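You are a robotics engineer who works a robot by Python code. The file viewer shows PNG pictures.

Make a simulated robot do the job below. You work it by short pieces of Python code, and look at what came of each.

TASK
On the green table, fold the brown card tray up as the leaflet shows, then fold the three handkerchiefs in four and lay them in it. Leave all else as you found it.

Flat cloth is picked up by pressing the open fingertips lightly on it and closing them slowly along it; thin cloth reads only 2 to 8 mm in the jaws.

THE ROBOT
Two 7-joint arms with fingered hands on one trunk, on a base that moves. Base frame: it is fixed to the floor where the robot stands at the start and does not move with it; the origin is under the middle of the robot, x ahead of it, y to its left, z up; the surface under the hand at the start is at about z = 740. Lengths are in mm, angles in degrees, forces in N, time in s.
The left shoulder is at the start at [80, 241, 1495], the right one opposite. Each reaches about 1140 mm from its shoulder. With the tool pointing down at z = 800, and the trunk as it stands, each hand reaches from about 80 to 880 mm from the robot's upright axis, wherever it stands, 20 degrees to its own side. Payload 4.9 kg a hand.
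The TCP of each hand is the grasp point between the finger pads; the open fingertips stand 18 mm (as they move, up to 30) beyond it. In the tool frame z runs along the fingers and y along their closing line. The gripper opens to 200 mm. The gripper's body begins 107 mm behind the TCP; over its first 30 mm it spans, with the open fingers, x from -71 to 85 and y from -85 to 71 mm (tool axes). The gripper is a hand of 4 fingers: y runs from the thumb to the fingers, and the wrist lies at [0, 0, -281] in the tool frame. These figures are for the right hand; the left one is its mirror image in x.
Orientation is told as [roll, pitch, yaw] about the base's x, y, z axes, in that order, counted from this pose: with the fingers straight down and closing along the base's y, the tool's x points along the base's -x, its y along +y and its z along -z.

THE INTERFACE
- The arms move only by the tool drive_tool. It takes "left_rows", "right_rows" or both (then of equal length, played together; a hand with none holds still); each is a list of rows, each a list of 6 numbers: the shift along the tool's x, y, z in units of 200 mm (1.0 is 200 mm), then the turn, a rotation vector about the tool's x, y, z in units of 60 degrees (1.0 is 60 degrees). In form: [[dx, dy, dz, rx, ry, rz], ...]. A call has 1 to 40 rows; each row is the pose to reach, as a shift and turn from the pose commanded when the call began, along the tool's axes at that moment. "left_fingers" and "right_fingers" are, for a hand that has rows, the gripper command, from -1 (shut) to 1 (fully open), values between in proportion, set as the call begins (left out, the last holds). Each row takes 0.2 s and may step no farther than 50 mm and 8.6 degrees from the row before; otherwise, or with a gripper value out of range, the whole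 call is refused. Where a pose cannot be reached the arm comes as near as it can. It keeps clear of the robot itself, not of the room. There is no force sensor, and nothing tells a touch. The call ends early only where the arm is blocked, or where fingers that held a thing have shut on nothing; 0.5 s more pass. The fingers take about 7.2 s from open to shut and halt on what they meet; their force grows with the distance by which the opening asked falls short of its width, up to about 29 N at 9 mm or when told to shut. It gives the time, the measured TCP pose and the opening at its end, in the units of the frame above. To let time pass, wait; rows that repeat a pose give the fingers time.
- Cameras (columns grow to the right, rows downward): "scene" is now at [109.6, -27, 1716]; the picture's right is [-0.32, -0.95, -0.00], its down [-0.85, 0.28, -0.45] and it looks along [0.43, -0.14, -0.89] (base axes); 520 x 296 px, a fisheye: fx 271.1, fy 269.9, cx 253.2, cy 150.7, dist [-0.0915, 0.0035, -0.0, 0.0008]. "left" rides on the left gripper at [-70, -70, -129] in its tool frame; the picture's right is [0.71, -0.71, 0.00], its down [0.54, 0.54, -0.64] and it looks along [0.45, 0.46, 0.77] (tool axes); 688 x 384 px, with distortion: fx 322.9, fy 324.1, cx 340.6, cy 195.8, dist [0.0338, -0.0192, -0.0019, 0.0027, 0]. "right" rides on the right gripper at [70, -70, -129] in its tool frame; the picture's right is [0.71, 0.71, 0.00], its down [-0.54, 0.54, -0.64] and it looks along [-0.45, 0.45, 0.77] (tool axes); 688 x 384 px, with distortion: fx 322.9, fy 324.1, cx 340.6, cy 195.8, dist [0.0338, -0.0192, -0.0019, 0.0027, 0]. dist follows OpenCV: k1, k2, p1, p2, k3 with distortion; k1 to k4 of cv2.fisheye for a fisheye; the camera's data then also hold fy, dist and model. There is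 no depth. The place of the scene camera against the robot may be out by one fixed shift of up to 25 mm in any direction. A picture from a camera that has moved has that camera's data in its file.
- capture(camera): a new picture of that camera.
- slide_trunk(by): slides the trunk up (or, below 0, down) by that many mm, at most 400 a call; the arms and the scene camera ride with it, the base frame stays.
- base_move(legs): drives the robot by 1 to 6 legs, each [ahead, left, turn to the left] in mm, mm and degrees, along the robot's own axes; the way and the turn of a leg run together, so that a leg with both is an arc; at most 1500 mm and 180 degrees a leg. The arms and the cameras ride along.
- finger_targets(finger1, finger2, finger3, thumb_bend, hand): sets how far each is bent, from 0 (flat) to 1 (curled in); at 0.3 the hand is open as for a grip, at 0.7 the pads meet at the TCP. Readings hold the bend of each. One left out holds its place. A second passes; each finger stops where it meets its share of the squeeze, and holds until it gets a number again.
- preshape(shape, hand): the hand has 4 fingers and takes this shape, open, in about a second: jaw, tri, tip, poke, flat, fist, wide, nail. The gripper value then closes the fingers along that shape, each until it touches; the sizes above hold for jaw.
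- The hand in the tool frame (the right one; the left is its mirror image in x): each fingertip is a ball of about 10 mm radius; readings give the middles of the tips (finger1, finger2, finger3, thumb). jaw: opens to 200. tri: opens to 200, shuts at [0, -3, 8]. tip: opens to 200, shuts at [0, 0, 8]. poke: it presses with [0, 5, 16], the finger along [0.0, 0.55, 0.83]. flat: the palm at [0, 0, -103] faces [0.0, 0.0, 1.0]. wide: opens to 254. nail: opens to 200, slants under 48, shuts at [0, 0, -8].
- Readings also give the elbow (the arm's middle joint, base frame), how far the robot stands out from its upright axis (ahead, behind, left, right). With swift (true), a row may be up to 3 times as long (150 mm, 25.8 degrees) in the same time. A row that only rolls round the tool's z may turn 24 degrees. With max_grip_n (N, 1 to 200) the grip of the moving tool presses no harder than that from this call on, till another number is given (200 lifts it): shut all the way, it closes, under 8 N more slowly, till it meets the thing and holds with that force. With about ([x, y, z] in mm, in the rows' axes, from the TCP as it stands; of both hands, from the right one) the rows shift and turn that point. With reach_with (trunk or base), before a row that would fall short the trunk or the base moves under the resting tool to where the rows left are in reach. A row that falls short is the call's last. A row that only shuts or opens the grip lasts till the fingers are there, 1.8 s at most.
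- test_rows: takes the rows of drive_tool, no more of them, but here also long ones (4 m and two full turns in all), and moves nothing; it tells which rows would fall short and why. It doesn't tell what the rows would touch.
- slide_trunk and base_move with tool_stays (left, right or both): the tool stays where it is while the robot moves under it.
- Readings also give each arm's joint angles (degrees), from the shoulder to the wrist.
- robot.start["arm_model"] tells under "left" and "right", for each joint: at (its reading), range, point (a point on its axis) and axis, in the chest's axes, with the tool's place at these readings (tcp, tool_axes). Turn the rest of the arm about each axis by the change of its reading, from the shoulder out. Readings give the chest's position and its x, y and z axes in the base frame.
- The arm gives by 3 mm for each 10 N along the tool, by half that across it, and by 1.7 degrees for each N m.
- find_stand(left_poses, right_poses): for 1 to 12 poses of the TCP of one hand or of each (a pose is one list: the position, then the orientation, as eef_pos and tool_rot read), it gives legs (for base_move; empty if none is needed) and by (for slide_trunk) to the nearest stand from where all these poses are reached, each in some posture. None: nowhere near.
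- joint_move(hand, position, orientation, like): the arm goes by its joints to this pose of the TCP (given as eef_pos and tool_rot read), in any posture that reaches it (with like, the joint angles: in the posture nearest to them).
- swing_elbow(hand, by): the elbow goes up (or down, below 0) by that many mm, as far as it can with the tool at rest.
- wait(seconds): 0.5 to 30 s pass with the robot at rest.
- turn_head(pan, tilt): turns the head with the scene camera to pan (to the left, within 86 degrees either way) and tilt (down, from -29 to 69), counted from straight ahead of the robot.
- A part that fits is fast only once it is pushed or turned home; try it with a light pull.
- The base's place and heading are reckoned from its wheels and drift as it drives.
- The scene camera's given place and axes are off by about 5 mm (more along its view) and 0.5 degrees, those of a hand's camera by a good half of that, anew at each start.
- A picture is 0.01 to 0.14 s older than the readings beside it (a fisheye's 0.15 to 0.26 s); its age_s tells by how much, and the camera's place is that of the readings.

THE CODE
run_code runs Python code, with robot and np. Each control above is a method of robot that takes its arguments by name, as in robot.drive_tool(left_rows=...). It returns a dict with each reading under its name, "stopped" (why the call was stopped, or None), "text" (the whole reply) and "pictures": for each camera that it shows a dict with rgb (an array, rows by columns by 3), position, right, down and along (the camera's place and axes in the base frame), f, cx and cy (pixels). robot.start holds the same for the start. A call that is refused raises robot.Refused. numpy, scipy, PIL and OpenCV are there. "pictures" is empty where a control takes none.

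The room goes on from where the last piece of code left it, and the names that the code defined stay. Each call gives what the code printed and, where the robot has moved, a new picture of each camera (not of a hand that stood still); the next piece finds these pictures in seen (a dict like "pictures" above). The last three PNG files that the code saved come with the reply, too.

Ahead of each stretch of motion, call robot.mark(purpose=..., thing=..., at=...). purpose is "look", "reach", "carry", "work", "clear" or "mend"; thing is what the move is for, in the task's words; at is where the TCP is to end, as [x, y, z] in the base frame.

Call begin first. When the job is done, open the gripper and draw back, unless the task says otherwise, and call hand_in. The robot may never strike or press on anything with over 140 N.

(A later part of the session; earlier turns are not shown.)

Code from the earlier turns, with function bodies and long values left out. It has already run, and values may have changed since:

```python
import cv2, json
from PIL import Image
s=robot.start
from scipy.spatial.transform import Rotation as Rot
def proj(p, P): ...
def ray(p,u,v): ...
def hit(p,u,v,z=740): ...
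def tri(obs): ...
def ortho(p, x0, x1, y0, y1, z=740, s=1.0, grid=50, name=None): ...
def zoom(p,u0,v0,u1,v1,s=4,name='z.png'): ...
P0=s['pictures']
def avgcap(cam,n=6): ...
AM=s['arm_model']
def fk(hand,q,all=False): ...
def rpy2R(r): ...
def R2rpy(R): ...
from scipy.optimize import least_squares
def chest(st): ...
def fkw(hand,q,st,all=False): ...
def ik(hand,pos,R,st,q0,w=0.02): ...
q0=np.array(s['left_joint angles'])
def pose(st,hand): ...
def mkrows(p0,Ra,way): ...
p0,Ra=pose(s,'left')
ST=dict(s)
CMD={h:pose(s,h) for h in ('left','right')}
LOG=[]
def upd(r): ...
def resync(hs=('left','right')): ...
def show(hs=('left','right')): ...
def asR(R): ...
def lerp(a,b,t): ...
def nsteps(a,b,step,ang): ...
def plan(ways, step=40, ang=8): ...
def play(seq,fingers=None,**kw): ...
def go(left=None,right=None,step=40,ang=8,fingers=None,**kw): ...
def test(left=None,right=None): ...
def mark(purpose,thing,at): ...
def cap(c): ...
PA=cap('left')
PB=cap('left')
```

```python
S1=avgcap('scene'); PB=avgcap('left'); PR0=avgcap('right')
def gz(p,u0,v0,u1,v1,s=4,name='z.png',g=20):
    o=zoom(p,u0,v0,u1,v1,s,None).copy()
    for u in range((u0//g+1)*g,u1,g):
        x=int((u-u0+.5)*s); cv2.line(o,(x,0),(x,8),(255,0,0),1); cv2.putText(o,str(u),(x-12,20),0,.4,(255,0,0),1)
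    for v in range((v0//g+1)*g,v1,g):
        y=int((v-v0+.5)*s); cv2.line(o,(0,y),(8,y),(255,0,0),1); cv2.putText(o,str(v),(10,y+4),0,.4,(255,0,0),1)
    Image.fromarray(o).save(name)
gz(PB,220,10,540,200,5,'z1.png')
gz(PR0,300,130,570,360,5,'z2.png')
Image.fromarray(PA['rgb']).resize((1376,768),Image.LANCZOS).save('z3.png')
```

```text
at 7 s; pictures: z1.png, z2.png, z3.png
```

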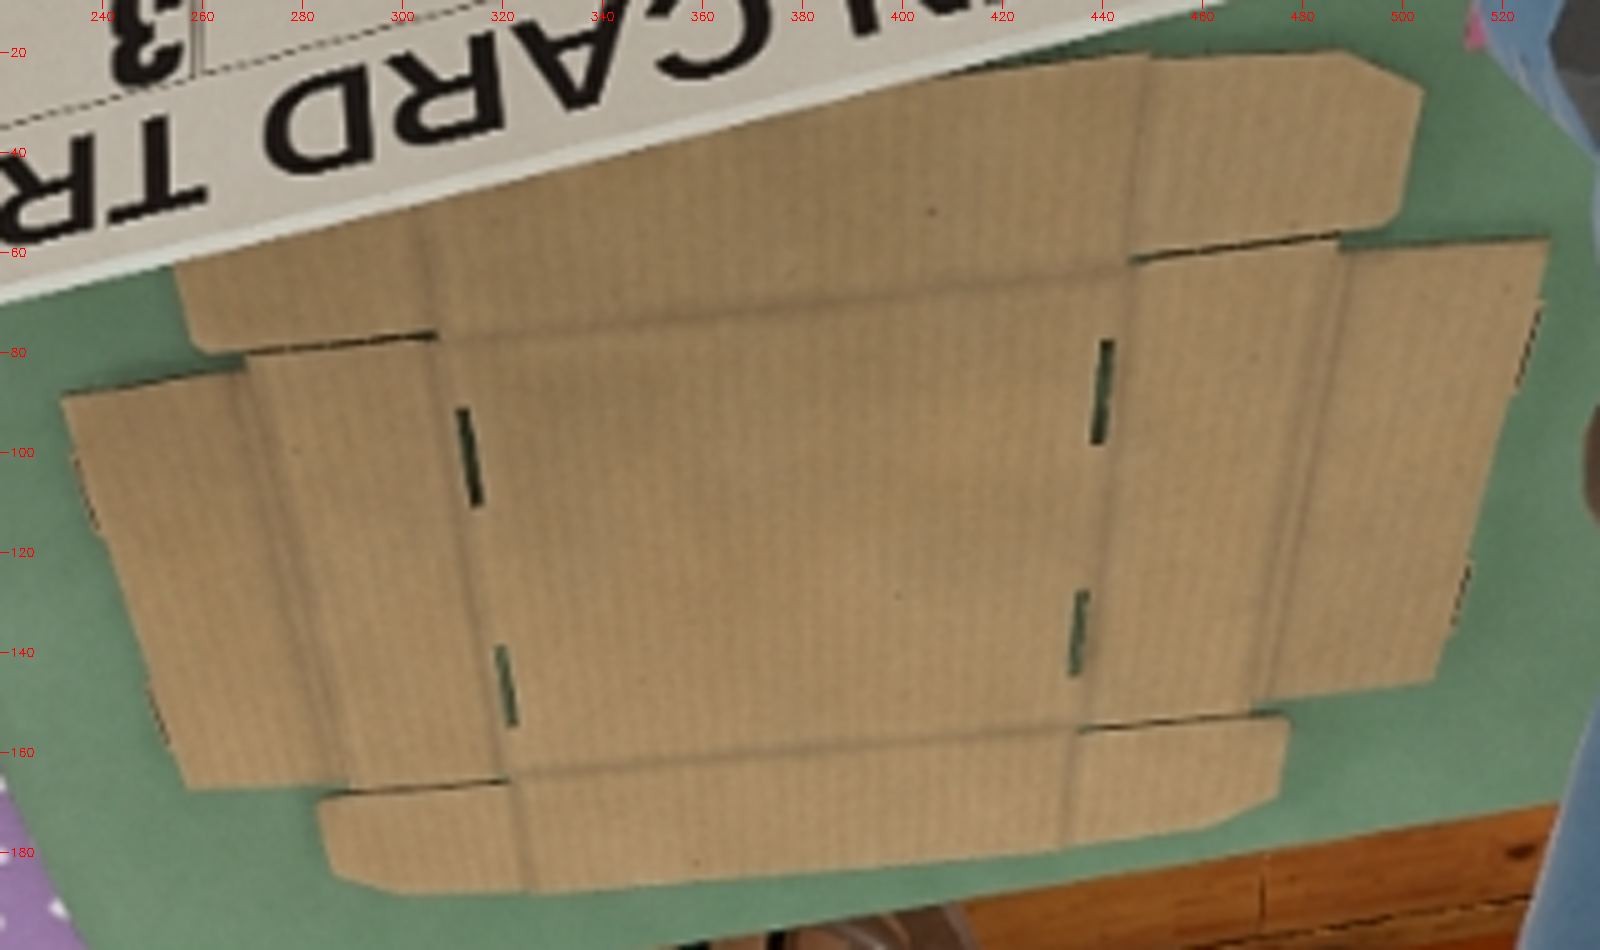

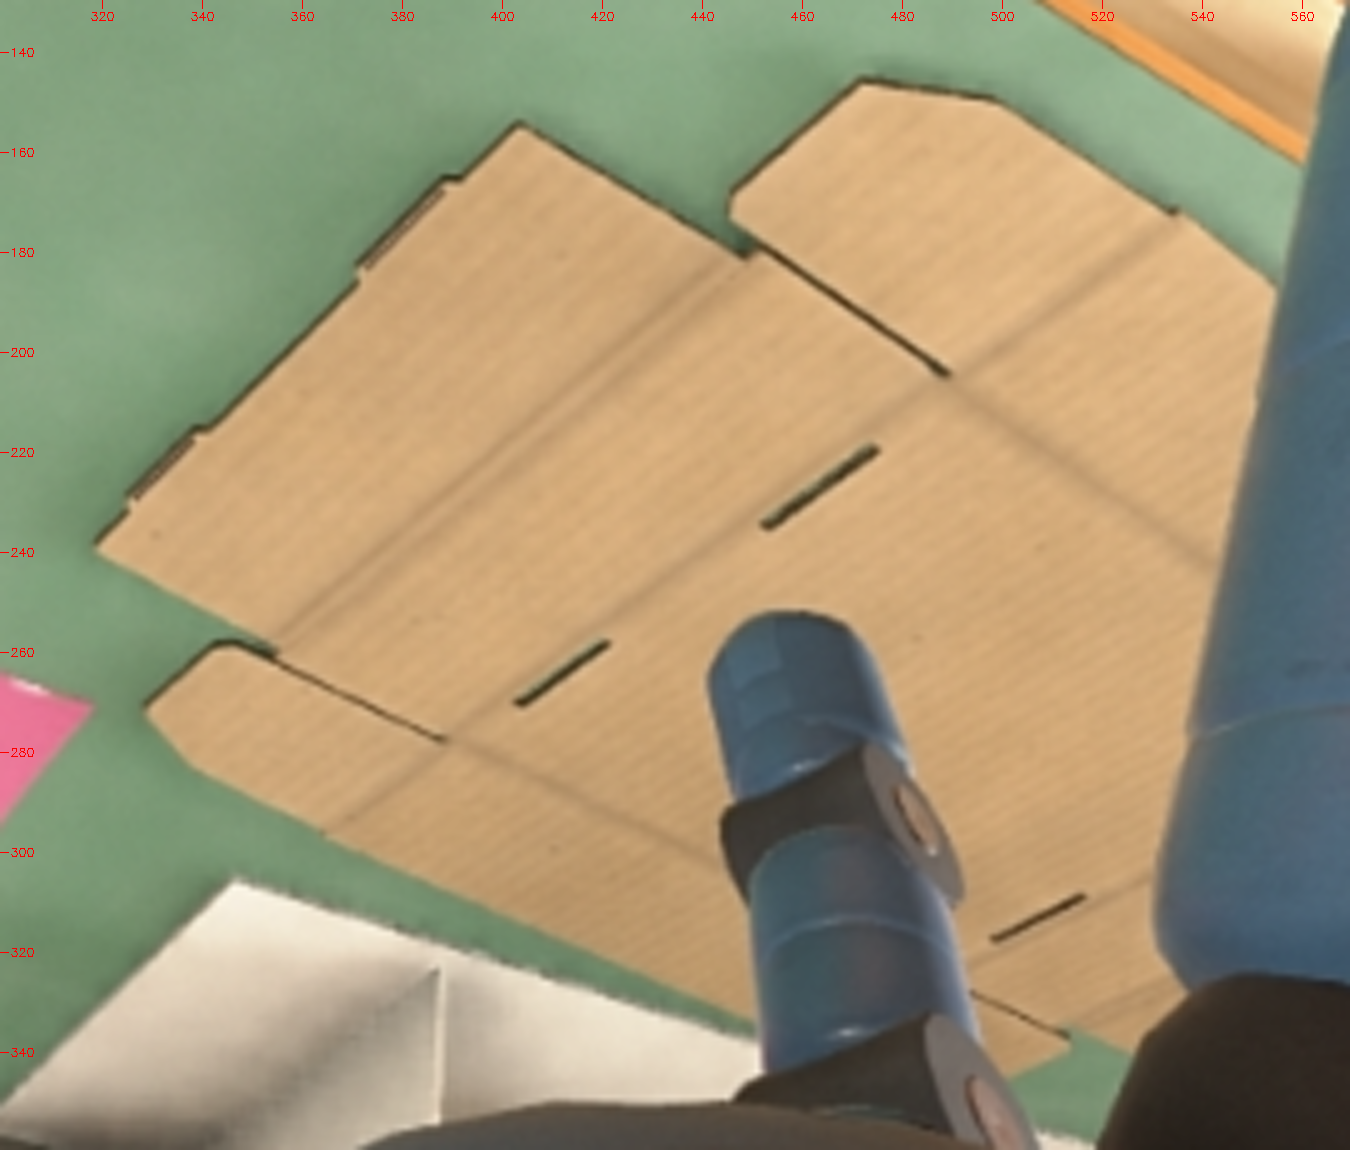

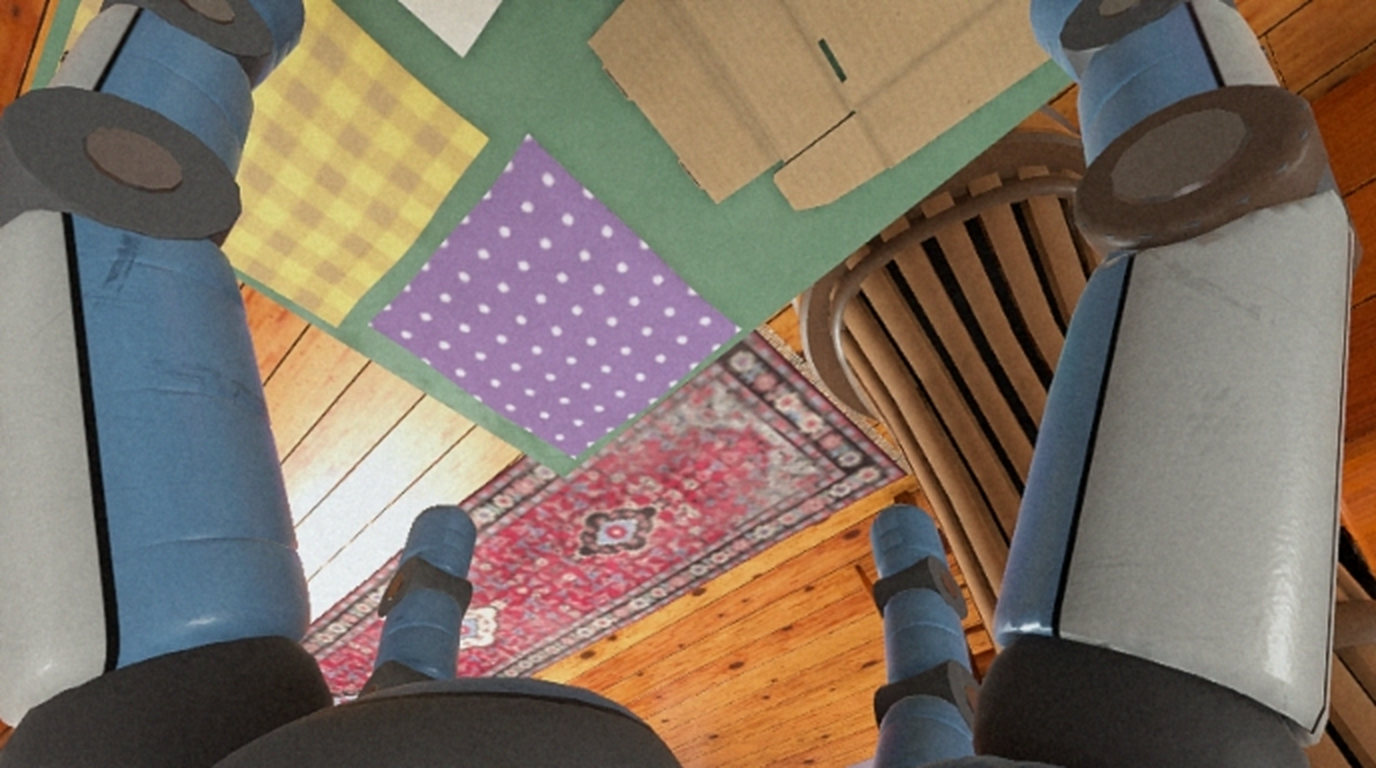

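```python
def zb(x,y): return (220+x/5-.5,10+y/5-.5)
def zr(x,y): return (300+x/5-.5,130+y/5-.5)
pts={'floor far-R':((1132,262),(446,740)),'floor near-R':((1079,732),(950,377)),
'slotFR far':((1108,340),(516,706)),'slotFR near':((1097,444),(608,643)),'slotNR far':((1083,591),(762,528)),'slotNR near':((1074,676),(877,448)),
'slotFL far':((463,408),(993,941)),'slotFL near':((477,506),(1085,896)),
'innerR far':((1549,240),(96,545)),'innerR near':((1434,679),(521,126)),
'earFR tip':((1423,91),(146,710)),'earNR tip':((1279,796),(863,83)),'wall far R':((1148,55),(322,834)),'wall near R':((1062,849),(1180,213)),
'endR far':((1339,240),(274,660)),'endR near':((1253,710),(763,253))}
for k,(a,b) in pts.items():
    X,e=tri([(PB,*zb(*a)),(PR0,*zr(*b))]); print(k,X.round(1),np.round(e,1))
def za(x,y): return (x/2-.5,y/2-.5)
pts={'innerL far':((62,400),(588,42)),'innerL near':((187,788),(717,203)),'floor near-L':((510,780),(854,112)),'slotNL far':((500,647),(821,40)),'slotNL near':((514,725),(843,81)),'earNL':((333,874),(797,210))}
for k,(a,b) in pts.items():
    X,e=tri([(PB,*zb(*a)),(PA,*za(*b))]); print(k,X.round(1),np.round(e,1))
print('purple FR',tri([(PB,189,103),(PA,*za(528,134)),(P0['left'],254,81)]))
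print('purple NR',tri([(PB,245,214),(PA,*za(743,331)),(P0['left'],436,181)]))
ortho(S1,350,1250,-600,750,s=1.1,name='o1.png')
```

```text
floor far-R [798.  -87.8 741. ] [2.9 2.9]
floor near-R [ 631.6 -112.1  740.2] [1.7 1.7]
slotFR far [774.6 -86.4 741.1] [2.6 2.6]
slotFR near [741.1 -91.  741.3] [2.1 2.1]
slotNR far [688.7 -99.5 740.6] [1.9 1.9]
slotNR near [ 654.9 -104.4  740.5] [1.5 1.5]
slotFL far [742.7 114.9 742.4] [1.4 1.4]
slotFL near [709.8 110.3 742.4] [1.5 1.5]
innerR far [ 809.  -211.   739.4] [3.1 3.1]
innerR near [ 658.7 -234.   738.7] [1.7 1.7]
earFR tip [ 847.1 -157.4  741. ] [3.1 3.1]
earNR tip [ 605.7 -194.6  739.1] [1.1 1.1]
wall far R [853.2 -78.  741. ] [3.6 3.6]
wall near R [ 576.1 -118.9  738.3] [1. 1.]
endR far [ 807.1 -147.9  741.2] [3.3 3.3]
endR near [ 642.7 -172.8  739.5] [0.8 0.8]
innerL far [741.3 239.8 753.7] [0.1 0.1]
innerL near [596.1 217.4 753.3] [0.2 0.2]
floor near-L [605.5  98.3 751.6] [0.4 0.4]
slotNL far [662.2 102.1 753.8] [0.1 0.1]
slotNL near [628.8  97.5 750.5] [0.7 0.7]
earNL [558.6 165.  753.5] [0.7 0.7]
purple FR (array([712.72267891, 315.04241535, 748.00459351]), [0.5243187700218827, 1.245972707286488, 0.8050230983073862])
purple NR (array([476.19674584, 255.02823952, 753.23844702]), [1.011413733052448, 1.1485534477841317, 1.6207686139073305])
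at 7 s; pictures: o1.png
```

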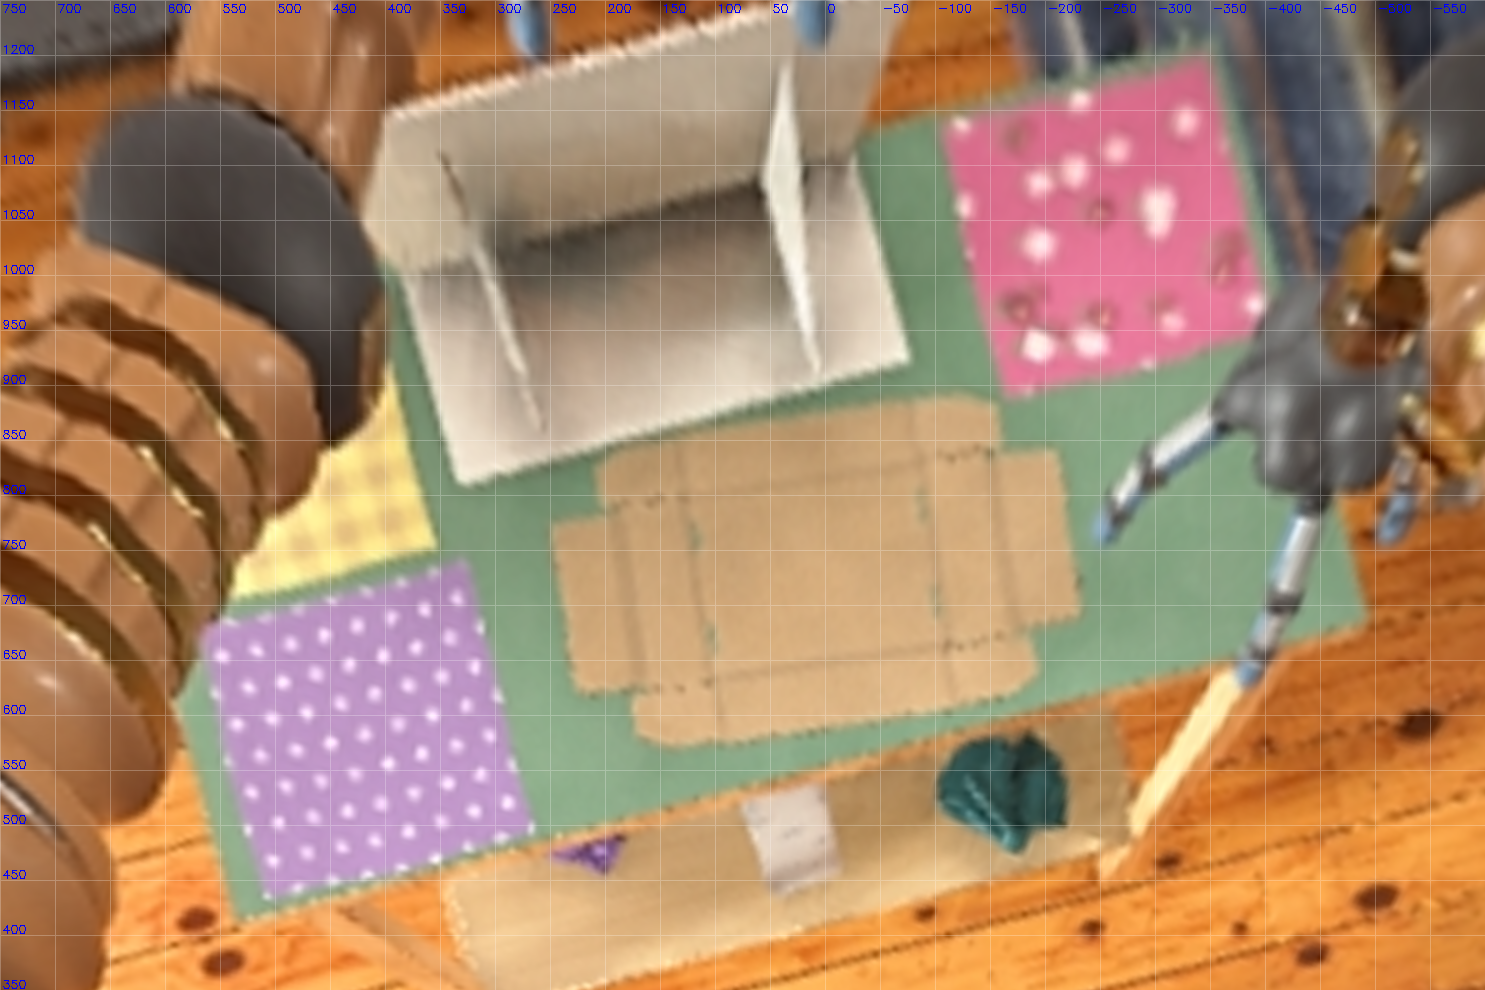

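```python
mark('look','leaflet',[998,148,1120])
r=upd(robot.base_move(legs=[[169,-105,11]])); print(r['text']); resync()
r=upd(robot.turn_head(pan=0,tilt=60))
PC=avgcap('left')
Image.fromarray(PC['rgb'][::-1,::-1]).resize((1720,960),Image.LANCZOS).save('z1.png')
```

```text
time: 9.4
left_eef_pos: [993.2, 143.0, 1119.2]
left_tool_rot: [0.0, 0.0, 58.9]
left_width: 200.0
left_shape: jaw
left_bend: [0.3, 0.3, 0.3, 0.3]
left_fingertips: [[-109.8, -0.1, 9.5], [0.0, 110.6, 7.9], [109.1, -0.1, 8.4], [-0.4, -109.8, 7.9]]
left_joint angles: [-0.9, 56.6, -23.8, 60.3, 21.4, -112.6, 161.3]
left_elbow: [596.0, 214.0, 1280.0]
right_eef_pos: [872.9, -299.4, 886.6]
right_tool_rot: [0.1, 0.2, 10.8]
right_width: 200.0
right_shape: jaw
right_bend: [0.3, 0.3, 0.3, 0.3]
right_fingertips: [[108.6, -0.3, 7.6], [-0.4, 108.4, 7.9], [-108.6, 0.3, 8.5], [0.0, -109.6, 7.9]]
right_joint angles: [61.4, 38.6, -80.4, 92.1, 38.3, -97.5, -67.5]
right_elbow: [507.0, -505.0, 1149.0]
trunk travel left (down, up): [-512.0, 328.0]
robot x, y, heading: [173.7, -91.5, 10.8]
stands out: [980.0, 300.0, 320.0, 560.0]
chest position: [180.1, -90.1, 1494.3]
chest axes: [[0.9823, 0.1875, -0.0057], [-0.1875, 0.9823, 0.0015], [0.0059, -0.0004, 1.0]]
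head pan, tilt: [-18.5, 62.9]
at 11 s; pictures: scene, right, left, z1.png
```

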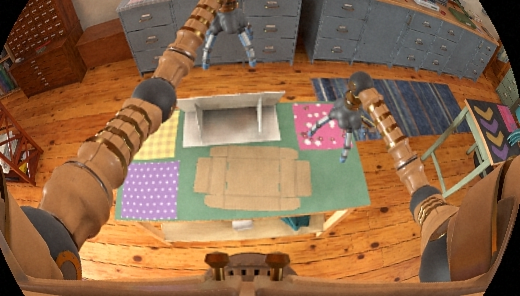

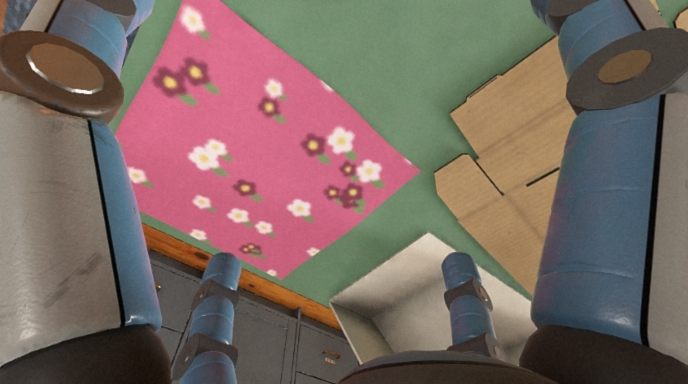

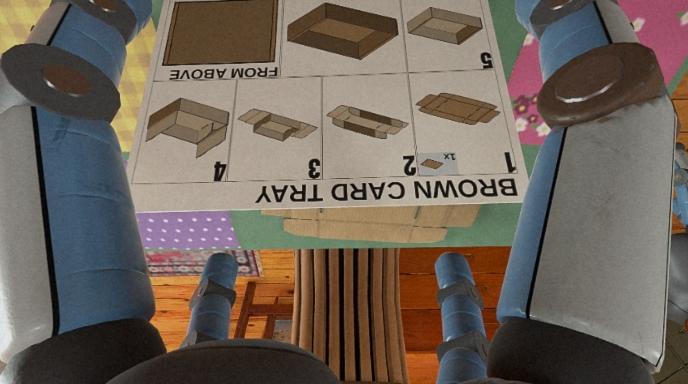

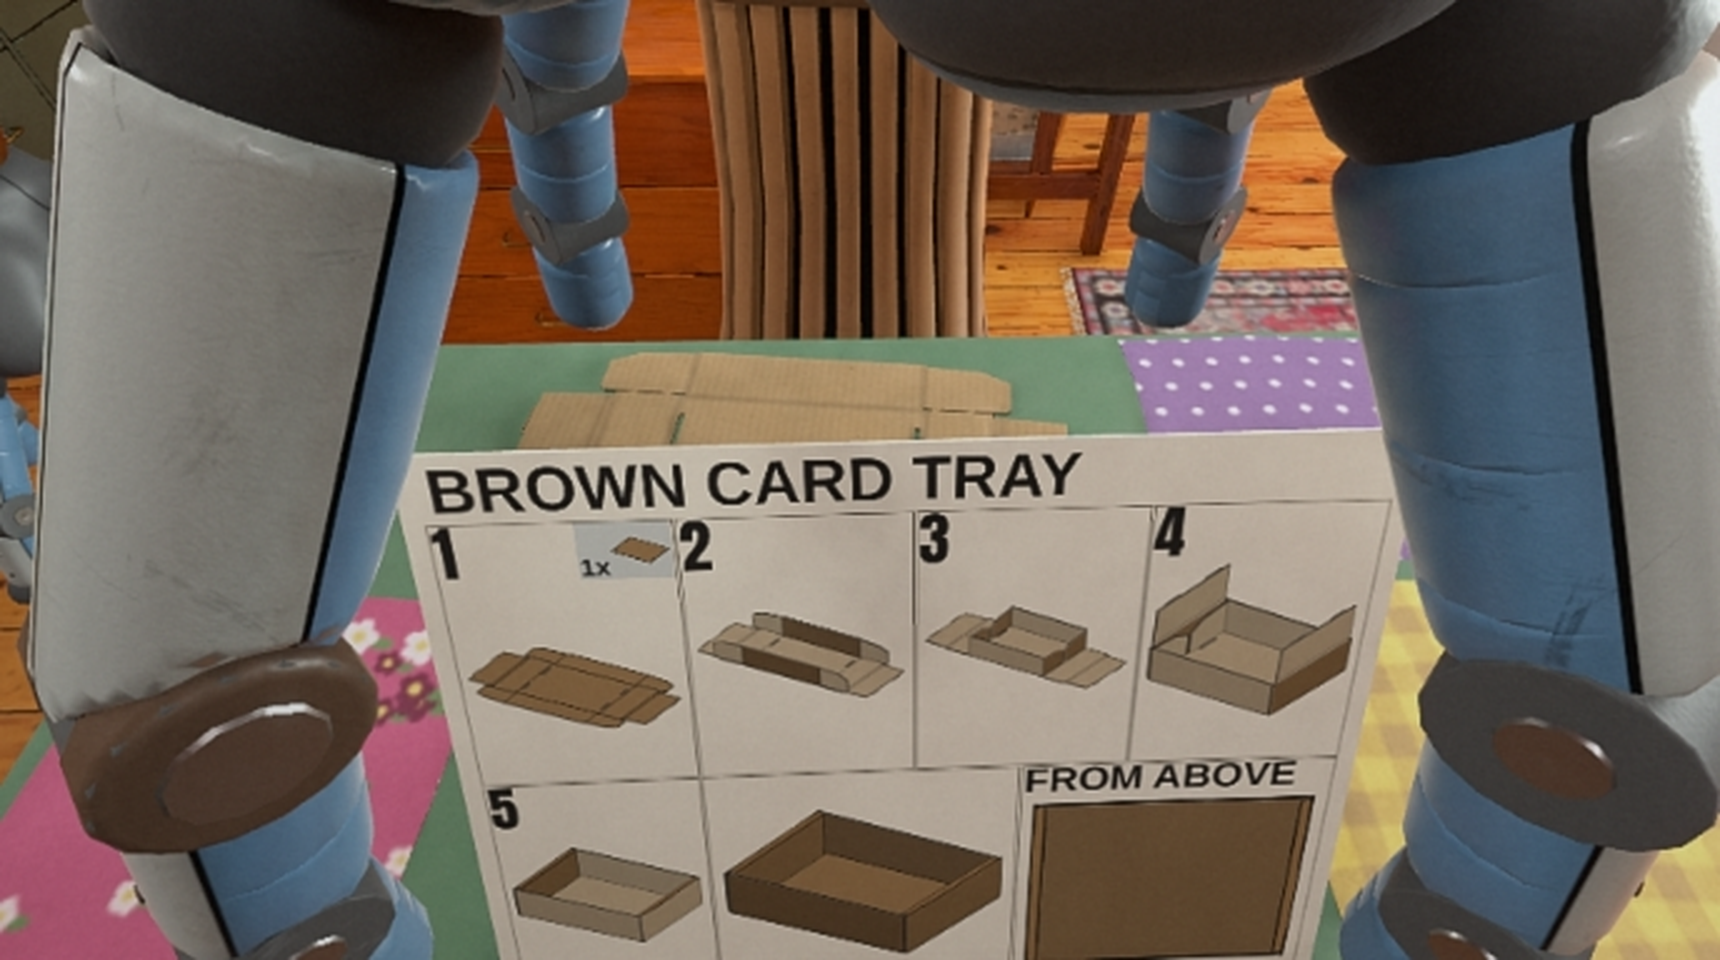

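```python
S2=avgcap('scene'); PR1=avgcap('right')
def planeview(p,O,eu,ev,u0,u1,v0,v1,s=4,grid=20,name=None):
    W=int((u1-u0)*s);H=int((v1-v0)*s)
    U=u0+(np.arange(W)+.5)/s;V=v0+(np.arange(H)+.5)/s
    P=O+U[None,:,None]*eu+V[:,None,None]*ev
    uv=proj(p,P).astype(np.float32)
    o=cv2.remap(np.ascontiguousarray(p['rgb']),uv[...,0],uv[...,1],cv2.INTER_CUBIC)
    if grid:
        g=o.copy()
        for u in range(int(np.ceil(u0/grid)*grid),int(u1)+1,grid): cv2.line(g,(int((u-u0)*s),0),(int((u-u0)*s),H),(255,255,255),1)
        for v in range(int(np.ceil(v0/grid)*grid),int(v1)+1,grid): cv2.line(g,(0,int((v-v0)*s)),(W,int((v-v0)*s)),(255,255,255),1)
        o=cv2.addWeighted(o,.75,g,.25,0)
        for u in range(int(np.ceil(u0/grid)*grid),int(u1)+1,grid): cv2.putText(o,str(u),(int((u-u0)*s)+2,12),0,.4,(255,255,0),1)
        for v in range(int(np.ceil(v0/grid)*grid),int(v1)+1,grid): cv2.putText(o,str(v),(2,int((v-v0)*s)-2),0,.4,(255,255,0),1)
    if name: Image.fromarray(o).save(name)
    return o
p,R=pose(ST,'right')
planeview(PR1,p,R[:,1],R[:,2],-150,150,-130,40,4,20,'z1.png')
gz(S2,290,60,400,180,8,'z2.png')
gz(PR1,170,230,290,384,6,'z3.png')
```

```text
at 11 s; pictures: z1.png, z2.png, z3.png
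```

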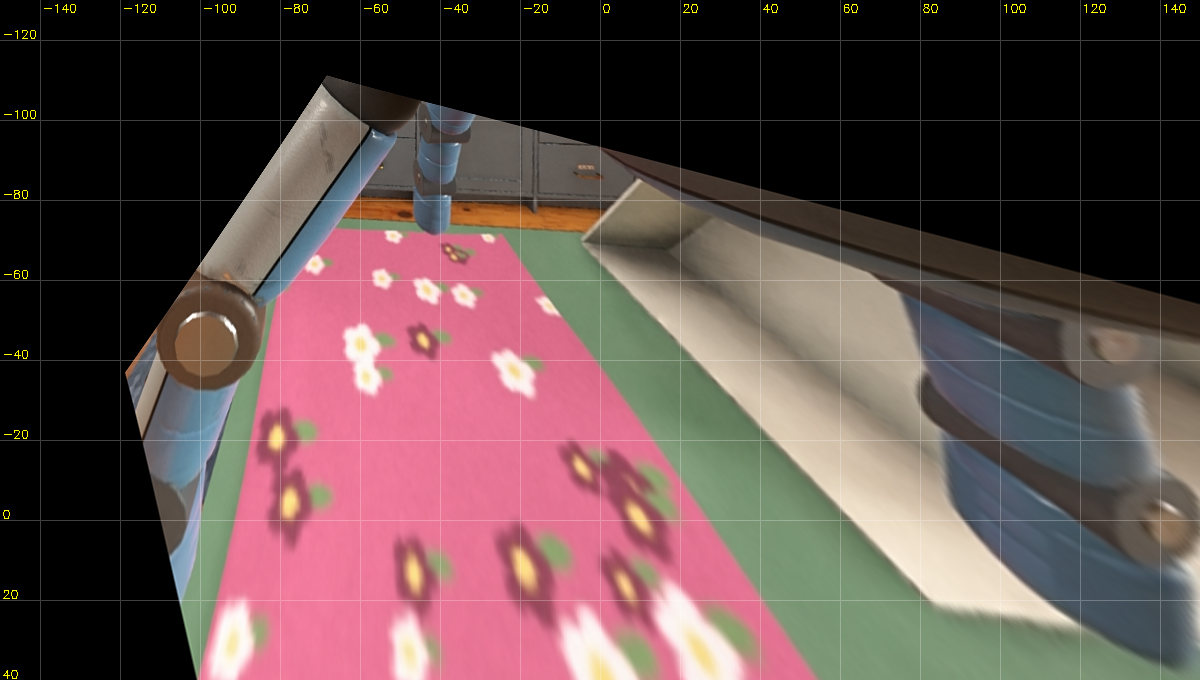

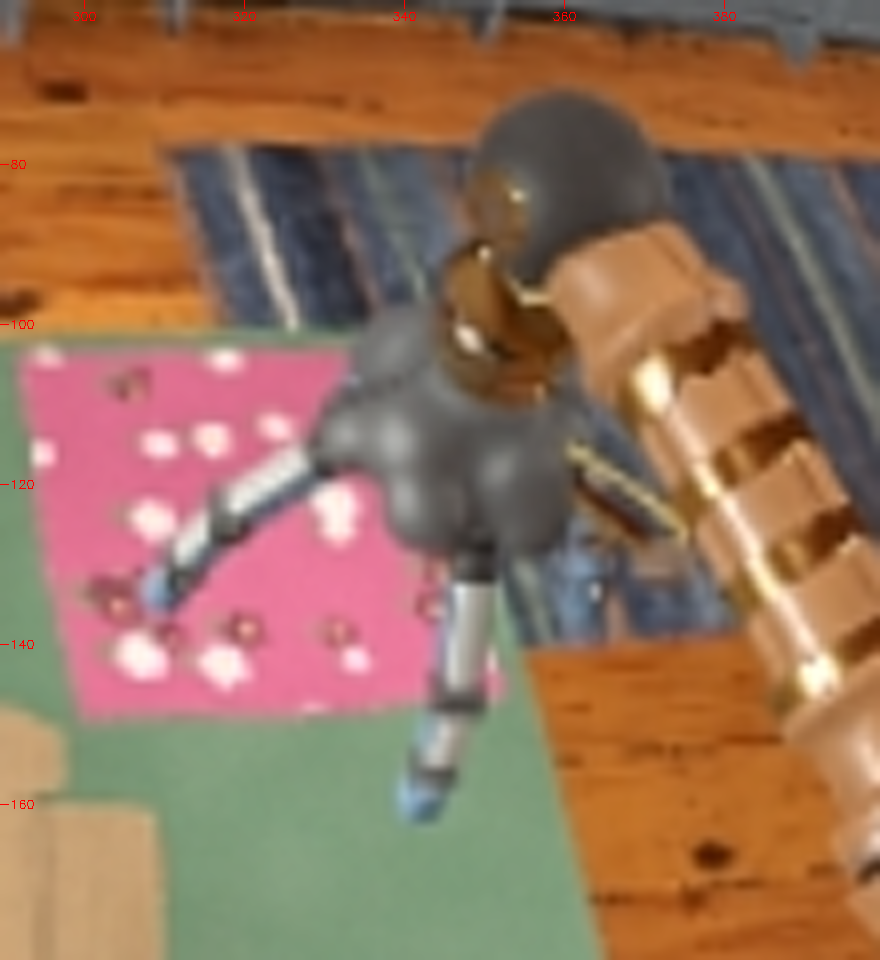

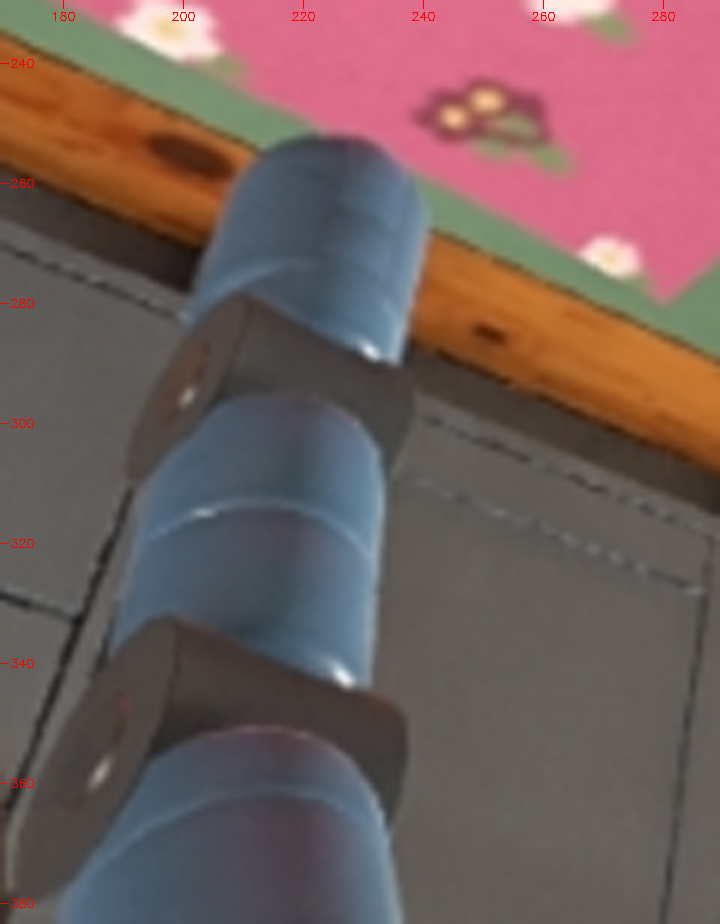

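```python
def fingermask(cam):
    m=np.full((384,688),255,np.uint8)
    cv2.fillPoly(m,[np.array([[0,0],[160,0],[130,120],[170,330],[185,300],[200,245],[245,245],[245,384],[0,384]])],0)
    cv2.fillPoly(m,[np.array([[688,0],[508,0],[535,120],[492,320],[480,245],[430,245],[430,345],[340,345],[330,384],[688,384]])],0)
    m[335:]=0
    return m
FM=fingermask('l')
def orth2(p,z,x0,x1,y0,y1,sc=1.0,mask=FM):
    q=dict(p); o=ortho(q,x0,x1,y0,y1,z,sc,0)
    q['rgb']=mask; m=ortho(q,x0,x1,y0,y1,z,sc,0)
    return cv2.cvtColor(o,cv2.COLOR_RGB2GRAY).astype(np.float32),m>250
uT=np.array([np.cos(np.radians(14.5)),np.sin(np.radians(14.5))]); vT=np.array([-uT[1],uT[0]])
B=(380,1200,-520,680)
def valid_xy(x,y):
    u=x*uT[0]+y*uT[1]; v=x*vT[0]+y*vT[1]
    return (u>535)&(u<1030)&(v>-630)&(v<395)&~((u>815)&(v>-320)&(v<140))
pics=[('right',0,PR0),('left',0,P0['left']),('left',0,PA),('left',0,PB),('left',1,PC),('right',1,PR1)]
OR=[]
for c,e,p in pics:
    m=FM.copy()
    if p is PB: cv2.fillPoly(m,[np.array([[0,0],[490,0],[100,100],[0,100]])],0)
    if p is PC: cv2.fillPoly(m,[np.array([[150,0],[495,0],[530,208],[125,216]])],0)
    OR.append(orth2(p,741,*B,mask=m))
def px2w(c,r,z=741): return np.array([B[1]-(r+.5),B[3]-(c+.5),z])
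tracks=[];w=14;sr=12
used=[]
for i,(g,m) in enumerate(OR):
    me=cv2.erode(m.astype(np.uint8),np.ones((2*w+3,2*w+3)))
    F=cv2.goodFeaturesToTrack(cv2.GaussianBlur(g,(0,0),1.5),150,0.02,14,mask=me,blockSize=9)
    for c,r in F[:,0].astype(int):
        X=px2w(c,r)
        if not valid_xy(X[0],X[1]) or any(np.linalg.norm(X-u)<12 for u in used): continue
        T=g[r-w:r+w+1,c-w:c+w+1]; tr={i:proj(pics[i][2],X)}
        for j,(g2,m2) in enumerate(OR):
            if j==i or r<w+sr or c<w+sr: continue
            Wd=g2[r-w-sr:r+w+sr+1,c-w-sr:c+w+sr+1]
            if Wd.shape!=(2*(w+sr)+1,)*2: continue
            N=cv2.matchTemplate(Wd,T,cv2.TM_CCOEFF_NORMED); _,mx,_,(a,b)=cv2.minMaxLoc(N)
            if mx<0.88 or a in(0,2*sr) or b in(0,2*sr): continue
            if not m2[r+b-sr-w:r+b-sr+w+1,c+a-sr-w:c+a-sr+w+1].all(): continue
            da=.5*(N[b,a-1]-N[b,a+1])/(N[b,a-1]-2*mx+N[b,a+1]); db=.5*(N[b-1,a]-N[b+1,a])/(N[b-1,a]-2*mx+N[b+1,a])
            tr[j]=proj(pics[j][2],px2w(c+a+da-sr,r+b+db-sr))
        if len(tr)>1: tracks.append((X,tr)); used.append(X)
print(len(tracks),[sum(j in t for _,t in tracks) for j in range(len(pics))])
def corr(p,par):
    # par: rotvec (deg) and shift (mm) in camera axes
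    A=np.stack([p['right'],p['down'],p['along']],1)
    A2=A@Rot.from_rotvec(np.radians(par[:3])).as_matrix()
    q=dict(p); q['right'],q['down'],q['along']=A2.T; q['position']=p['position']+A@par[3:6]; return q
def shift(p,b):
    Rz=Rot.from_euler('z',b[2],degrees=True).as_matrix(); q=dict(p)
    for k in('right','down','along'): q[k]=Rz@p[k]
    q['position']=Rz@p['position']+[b[0],b[1],0]; return q
def res(x):
    cal={'left':x[0:6],'right':x[6:12]}; b=x[12:15]; z=x[15]
    Ps=[shift(corr(p,cal[c]),b) if e==0 else corr(p,cal[c]) for c,e,p in pics]
    out=[]
    for (X,tr),rs in zip(tracks,RAYS):
        H=[]
        for j,a in rs.items():
            q=Ps[j]; d=a[0]*q['right']+a[1]*q['down']+a[2]*q['along']; H.append((q['position']+d*(z-q['position'][2])/d[2])[:2])
        H=np.array(H); out.append((H-H.mean(0)).ravel()/0.7)
    return np.r_[np.concatenate(out),x[0:3]/.3,x[3:6]/2.5,x[6:9]/.3,x[9:12]/2.5,b/[6,6,.5],(z-742)/5]
RAYS=[{j:np.stack([pics[j][2][k] for k in('right','down','along')])@ray(pics[j][2],*uv) for j,uv in tr.items()} for X,tr in tracks]
x0=np.zeros(16);x0[15]=741
sol=least_squares(res,x0,loss='soft_l1'); print(sol.x.round(2)); print(np.sqrt(np.mean(res(x0)**2)),np.sqrt(np.mean(sol.fun**2)),np.median(abs(sol.fun)))
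print(np.sqrt(np.diag(np.linalg.inv(sol.jac.T@sol.jac))).round(2))
```

```text
103 [24, 70, 75, 55, 18, 19]
[-4.0000e-02  1.8000e-01 -4.0000e-02  5.1800e+00  3.5000e-01 -2.0600e+00
  1.0000e-02 -2.6000e-01 -3.1000e-01  1.9600e+00 -6.9000e-01  2.0500e+00
  6.9000e-01 -1.3800e+00  2.0000e-02  7.4286e+02]
1.8843928079511076 0.296177091462169 0.14385060395665863
[0.07 0.12 0.14 0.98 1.57 1.79 0.16 0.19 0.2  2.51 1.86 2.24 0.44 0.63
 0.05 2.1 ]
at 11 s; pictures: none, as the robot has not moved
```

```python
CAL={'left':sol.x[0:6].copy(),'right':sol.x[6:12].copy()}; b0=sol.x[12:15].copy(); ZC=742.5
PBc=shift(corr(PB,CAL['left']),b0); PR0c=shift(corr(PR0,CAL['right']),b0); PCc=corr(PC,CAL['left']); PR1c=corr(PR1,CAL['right']); PAc=shift(corr(PA,CAL['left']),b0); PL0c=shift(corr(P0['left'],CAL['left']),b0)
H=lambda x,y: hit(PBc,*zb(x,y),ZC)
sl=np.array([H(1108,340),H(1097,444),H(1083,591),H(1074,676),H(463,408),H(477,506),H(500,647),H(514,725)])
C=sl.mean(0); ey=(sl[4:].mean(0)-sl[:4].mean(0)); ey/=np.linalg.norm(ey); ex=np.array([ey[1],-ey[0],0]); ez=np.array([0,0,1.])
TH=np.degrees(np.arctan2(ex[1],ex[0])); print(C,TH)
loc=lambda P:np.array([(P-C)@ex,(P-C)@ey,P[2]]).round(1)
print([loc(p)[:2] for p in sl])
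for k,a in {'floor FR':(1132,262),'floor NR':(1079,732),'floor NL':(510,780),'floor FL':(437,336),'innerR far':(1549,240),'innerR near':(1434,679),'innerL far':(62,400),'innerL near':(187,788),'earFR':(1423,91),'earFR2':(1400,210),'earFR3':(1343,53),'wall FR':(1148,55),'wall NR':(1062,849),'wall NL':(528,892),'endR far':(1339,240),'strip R':(1354,253),'endL far':(246,356),'tabR':(1543,302)}.items(): print(k,loc(H(*a)))
# table edge
for p,uv in ((PBc,(250,215)),(PBc,(520,171)),(PCc,(511,249)),(PCc,(240,249)),(PR0c,(330,9)),(PR0c,(555,155))): print('edge',loc(hit(p,*uv,740.5)))
print('stand',loc(hit(PR1c,430,232,743)),loc(hit(PAc,*za(463,57),743)))
# leaflet top corners
S2c=S2
print(tri([(PCc,522,203),(S2,281,91)]),tri([(PCc,133,212),(S2,176,98)]))
planeview(PBc,C,-ey,-ex,-300,300,-200,200,2.5,20,'z1.png')
planeview(S2,C,-ey,-ex,-620,620,-480,240,1.25,50,'z2.png')
```

```text
[698.84035321  -1.95051464 742.5       ] 9.060515392565904
[array([  60.1, -101.8]), array([  26.5, -101.7]), array([ -26.4, -102.1]), array([ -60.3, -101.9]), array([ 60.1, 101.6]), array([ 26.6, 102.2]), array([-27. , 102.1]), array([-59.8, 101.6])]
floor FR [  83.  -106.6  742.5]
floor NR [ -84.5 -105.8  742.5]
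floor NL [-83.9 106.5 742.5]
floor FL [ 83.5 106.1 742.5]
innerR far [  75.6 -228.7  742.5]
innerR near [ -75.4 -229.5  742.5]
innerL far [ 75.3 229.  742.5]
innerL near [-75.1 229.5 742.5]
earFR [ 121.  -182.6  742.5]
earFR2 [  89.2 -183.1  742.5]
earFR3 [ 133.3 -158.4  742.5]
wall FR [ 138.9 -104.7  742.5]
wall NR [-138.4 -103.9  742.5]
wall NL [-138.2  106.8  742.5]
endR far [  82.6 -167.   742.5]
strip R [  78.2 -172.2  742.5]
endL far [ 83.3 166.9 742.5]
tabR [  57.1 -231.9  742.5]
edge [-197.3  278.5  740.5]
edge [-137.6 -269.   740.5]
edge [-142.4 -352.2  740.5]
edge [-198.3  287.6  740.5]
edge [-136.3 -358.8  740.5]
edge [-162.1 -107.   740.5]
stand [ 172.5 -111.   743. ] [124.8 304.2 743. ]
(array([ 937.47338077,  -45.19989553, 1023.60173948]), [2.4802830955593707, 2.4802830955593356]) (array([ 837.69080036,  308.19487263, 1025.13527545]), [5.684089277143172, 5.684089277143107])
at 11 s; pictures: z1.png, z2.png
```

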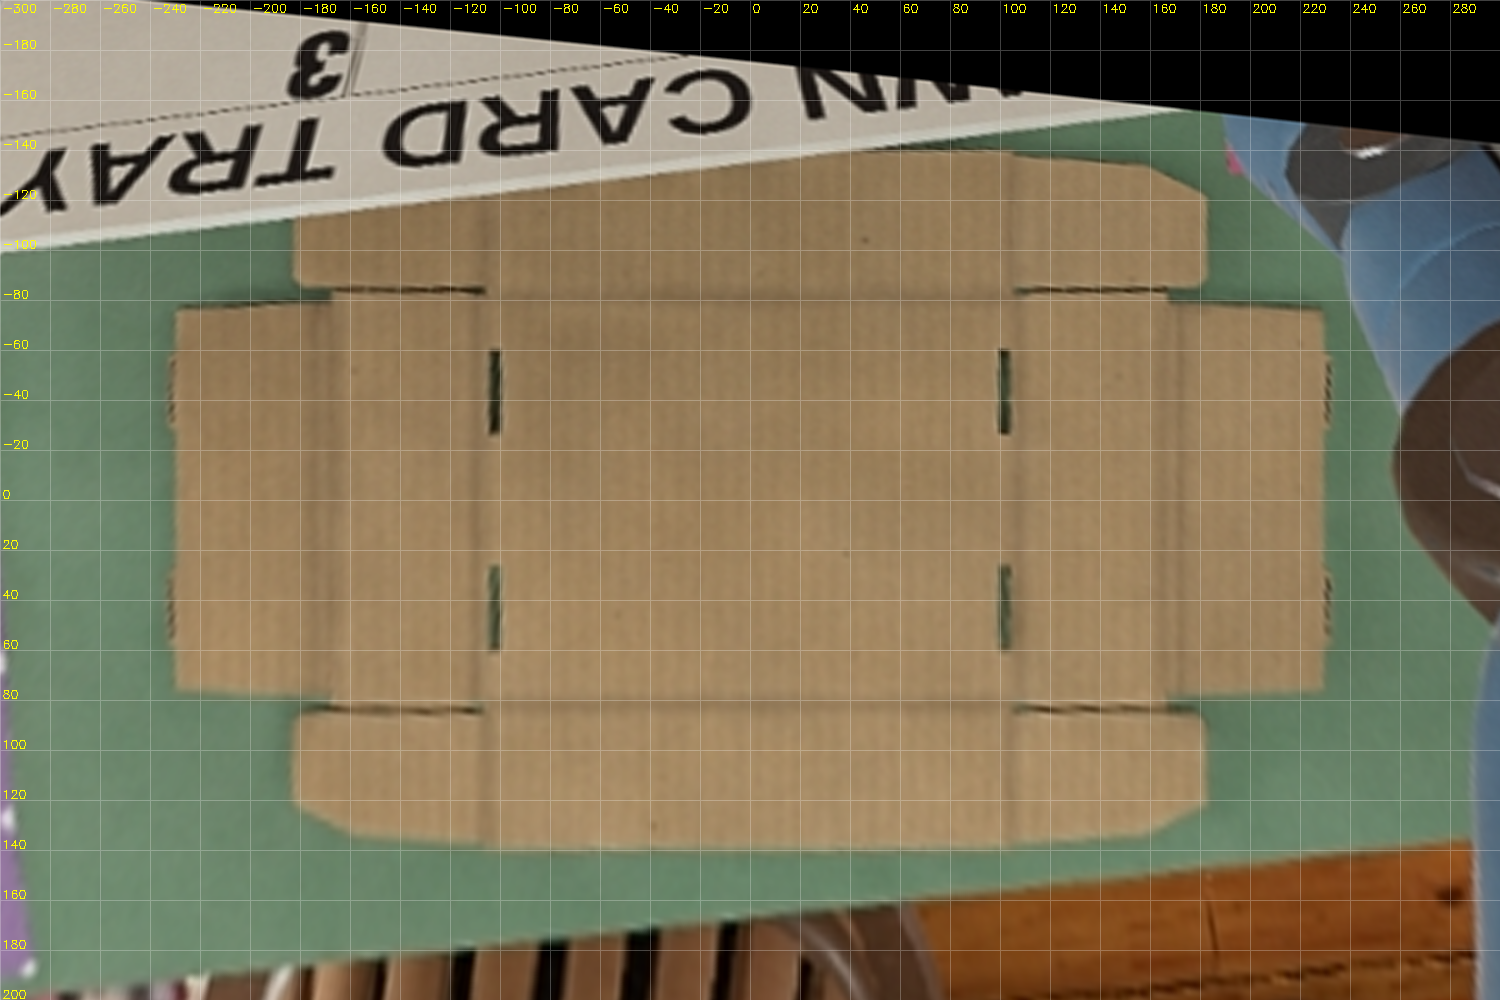

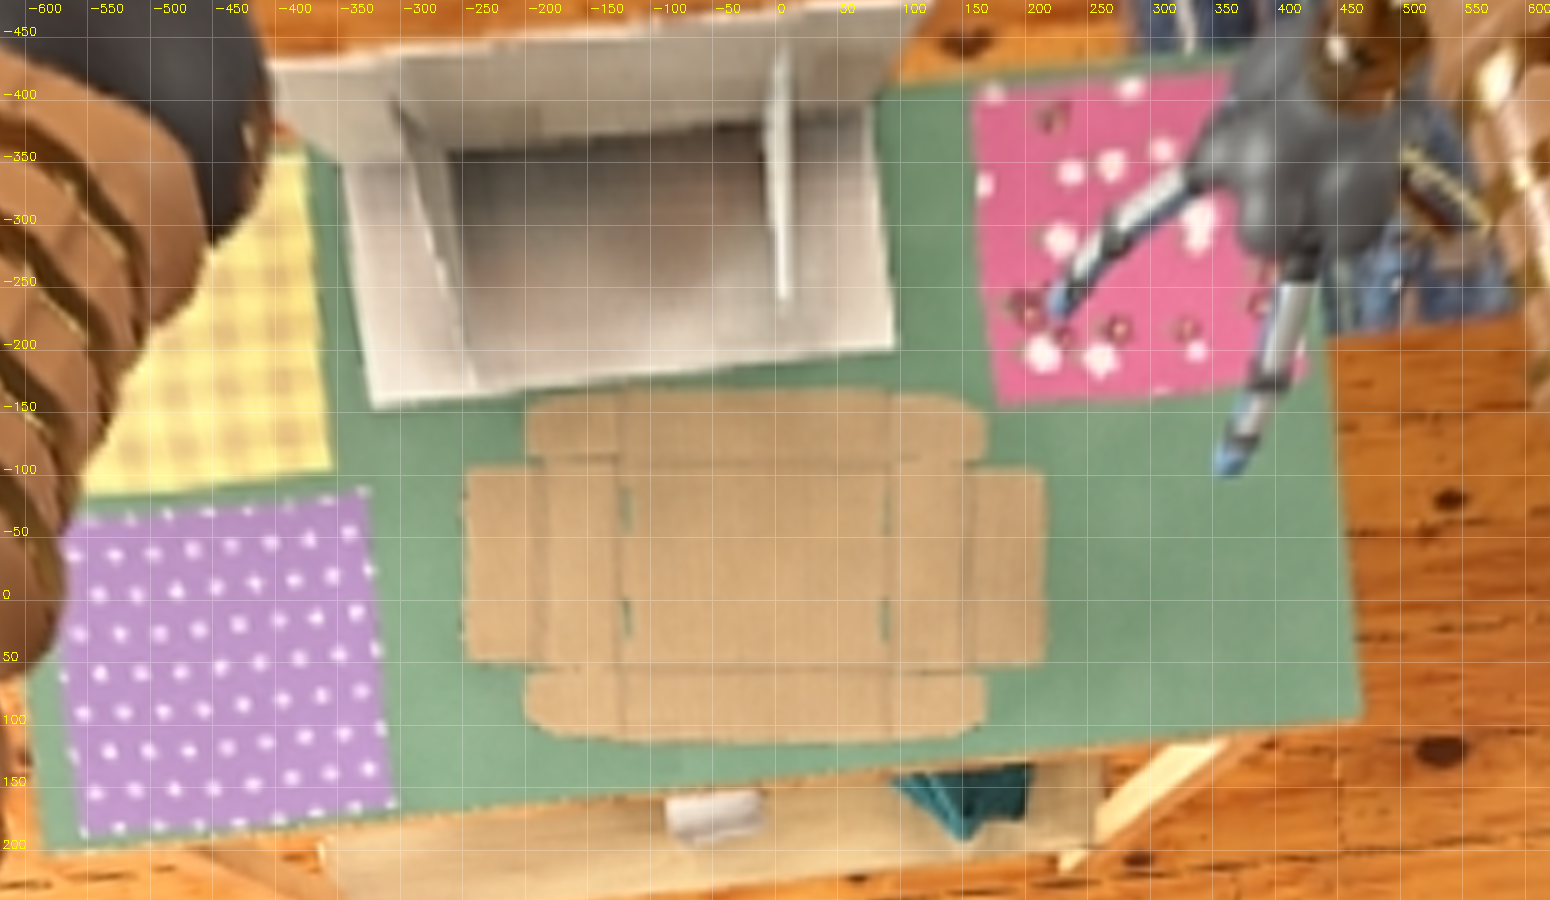

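```python
def W(X,Y,z): 
    p=C+X*ex+Y*ey; return np.array([p[0],p[1],z])
def RB(yaw,tx=0,ty=0):
    # tool down with yaw against the box; then tilted about box X (tx) and box Y (ty)
    return Rot.from_rotvec(ex*np.radians(tx)).as_matrix()@Rot.from_rotvec(ey*np.radians(ty)).as_matrix()@rpy2R([0,0,TH+yaw])
def tips(h):
    p,R=pose(ST,h); return np.array([loc(p+R@np.array(t)) for t in ST[h+'_fingertips']])
def hc(h,n=1): return corr(avgcap(h,n),CAL[h])
def rep(hs=('left','right')):
    for h in hs:
        print(h,'tcp',loc(np.array(ST[h+'_eef_pos'])),'cmd',loc(CMD[h][0]),'rot',ST[h+'_tool_rot'],'w',ST[h+'_width'],'bend',ST[h+'_bend'],'\n   tool tips',ST[h+'_fingertips'],'\n   box tips',tips(h).tolist(),'\n   q',ST[h+'_joint angles'],'elb',ST[h+'_elbow'])
# leaflet top edge from two left views
def plane(p,a,b):
    n=np.cross(ray(p,*a),ray(p,*b)); return n/np.linalg.norm(n),p['position']
n1,o1=plane(PBc,zb(0,301),zb(1222,0))
for uv in ((522,203),(133,212)):
    d=ray(PCc,*uv); t=(o1-PCc['position'])@n1/(d@n1); print('leaflet top',loc(PCc['position']+t*d))
mark('reach','brown card tray',W(0,120,765))
r=upd(robot.preshape(shape='nail',hand='right')); r=upd(robot.preshape(shape='nail',hand='left'))
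rep()
```

```text
leaflet top [ 213.8  -98.3 1005.1]
leaflet top [ 166.8  293.9 1004. ]
left tcp [ 313.    97.1 1119.5] cmd [ 313.5   96.8 1119.2] rot [0.0, 0.0, 58.9] w 200.0 bend [0.0, 0.3, 0.0, 0.3] 
   tool tips [[-143.1, -1.0, -11.2], [0.0, 110.6, 7.9], [143.0, 0.4, -11.0], [-0.4, -109.8, 7.9]] 
   box tips [[406.0, 205.8, 1130.7], [228.4, 168.4, 1111.6], [220.4, -11.9, 1130.5], [397.1, 26.6, 1111.6]] 
   q [-0.9, 56.6, -23.8, 60.2, 21.4, -112.5, 161.3] elb [596.0, 214.0, 1280.0]
right tcp [ 124.5 -320.9  886.8] cmd [ 125.  -321.1  886.6] rot [0.1, 0.2, 10.8] w 199.4 bend [0.0, 0.3, 0.0, 0.3] 
   tool tips [[145.7, -0.2, -13.0], [-0.4, 108.4, 7.9], [-145.3, 0.5, -13.0], [0.0, -109.6, 7.9]] 
   box tips [[-21.1, -325.5, 900.3], [121.6, -212.5, 879.1], [269.7, -316.0, 899.3], [127.8, -430.4, 878.7]] 
   q [61.4, 38.6, -80.4, 92.1, 38.3, -97.4, -67.5] elb [507.0, -505.0, 1149.0]
at 12 s; pictures: scene
```

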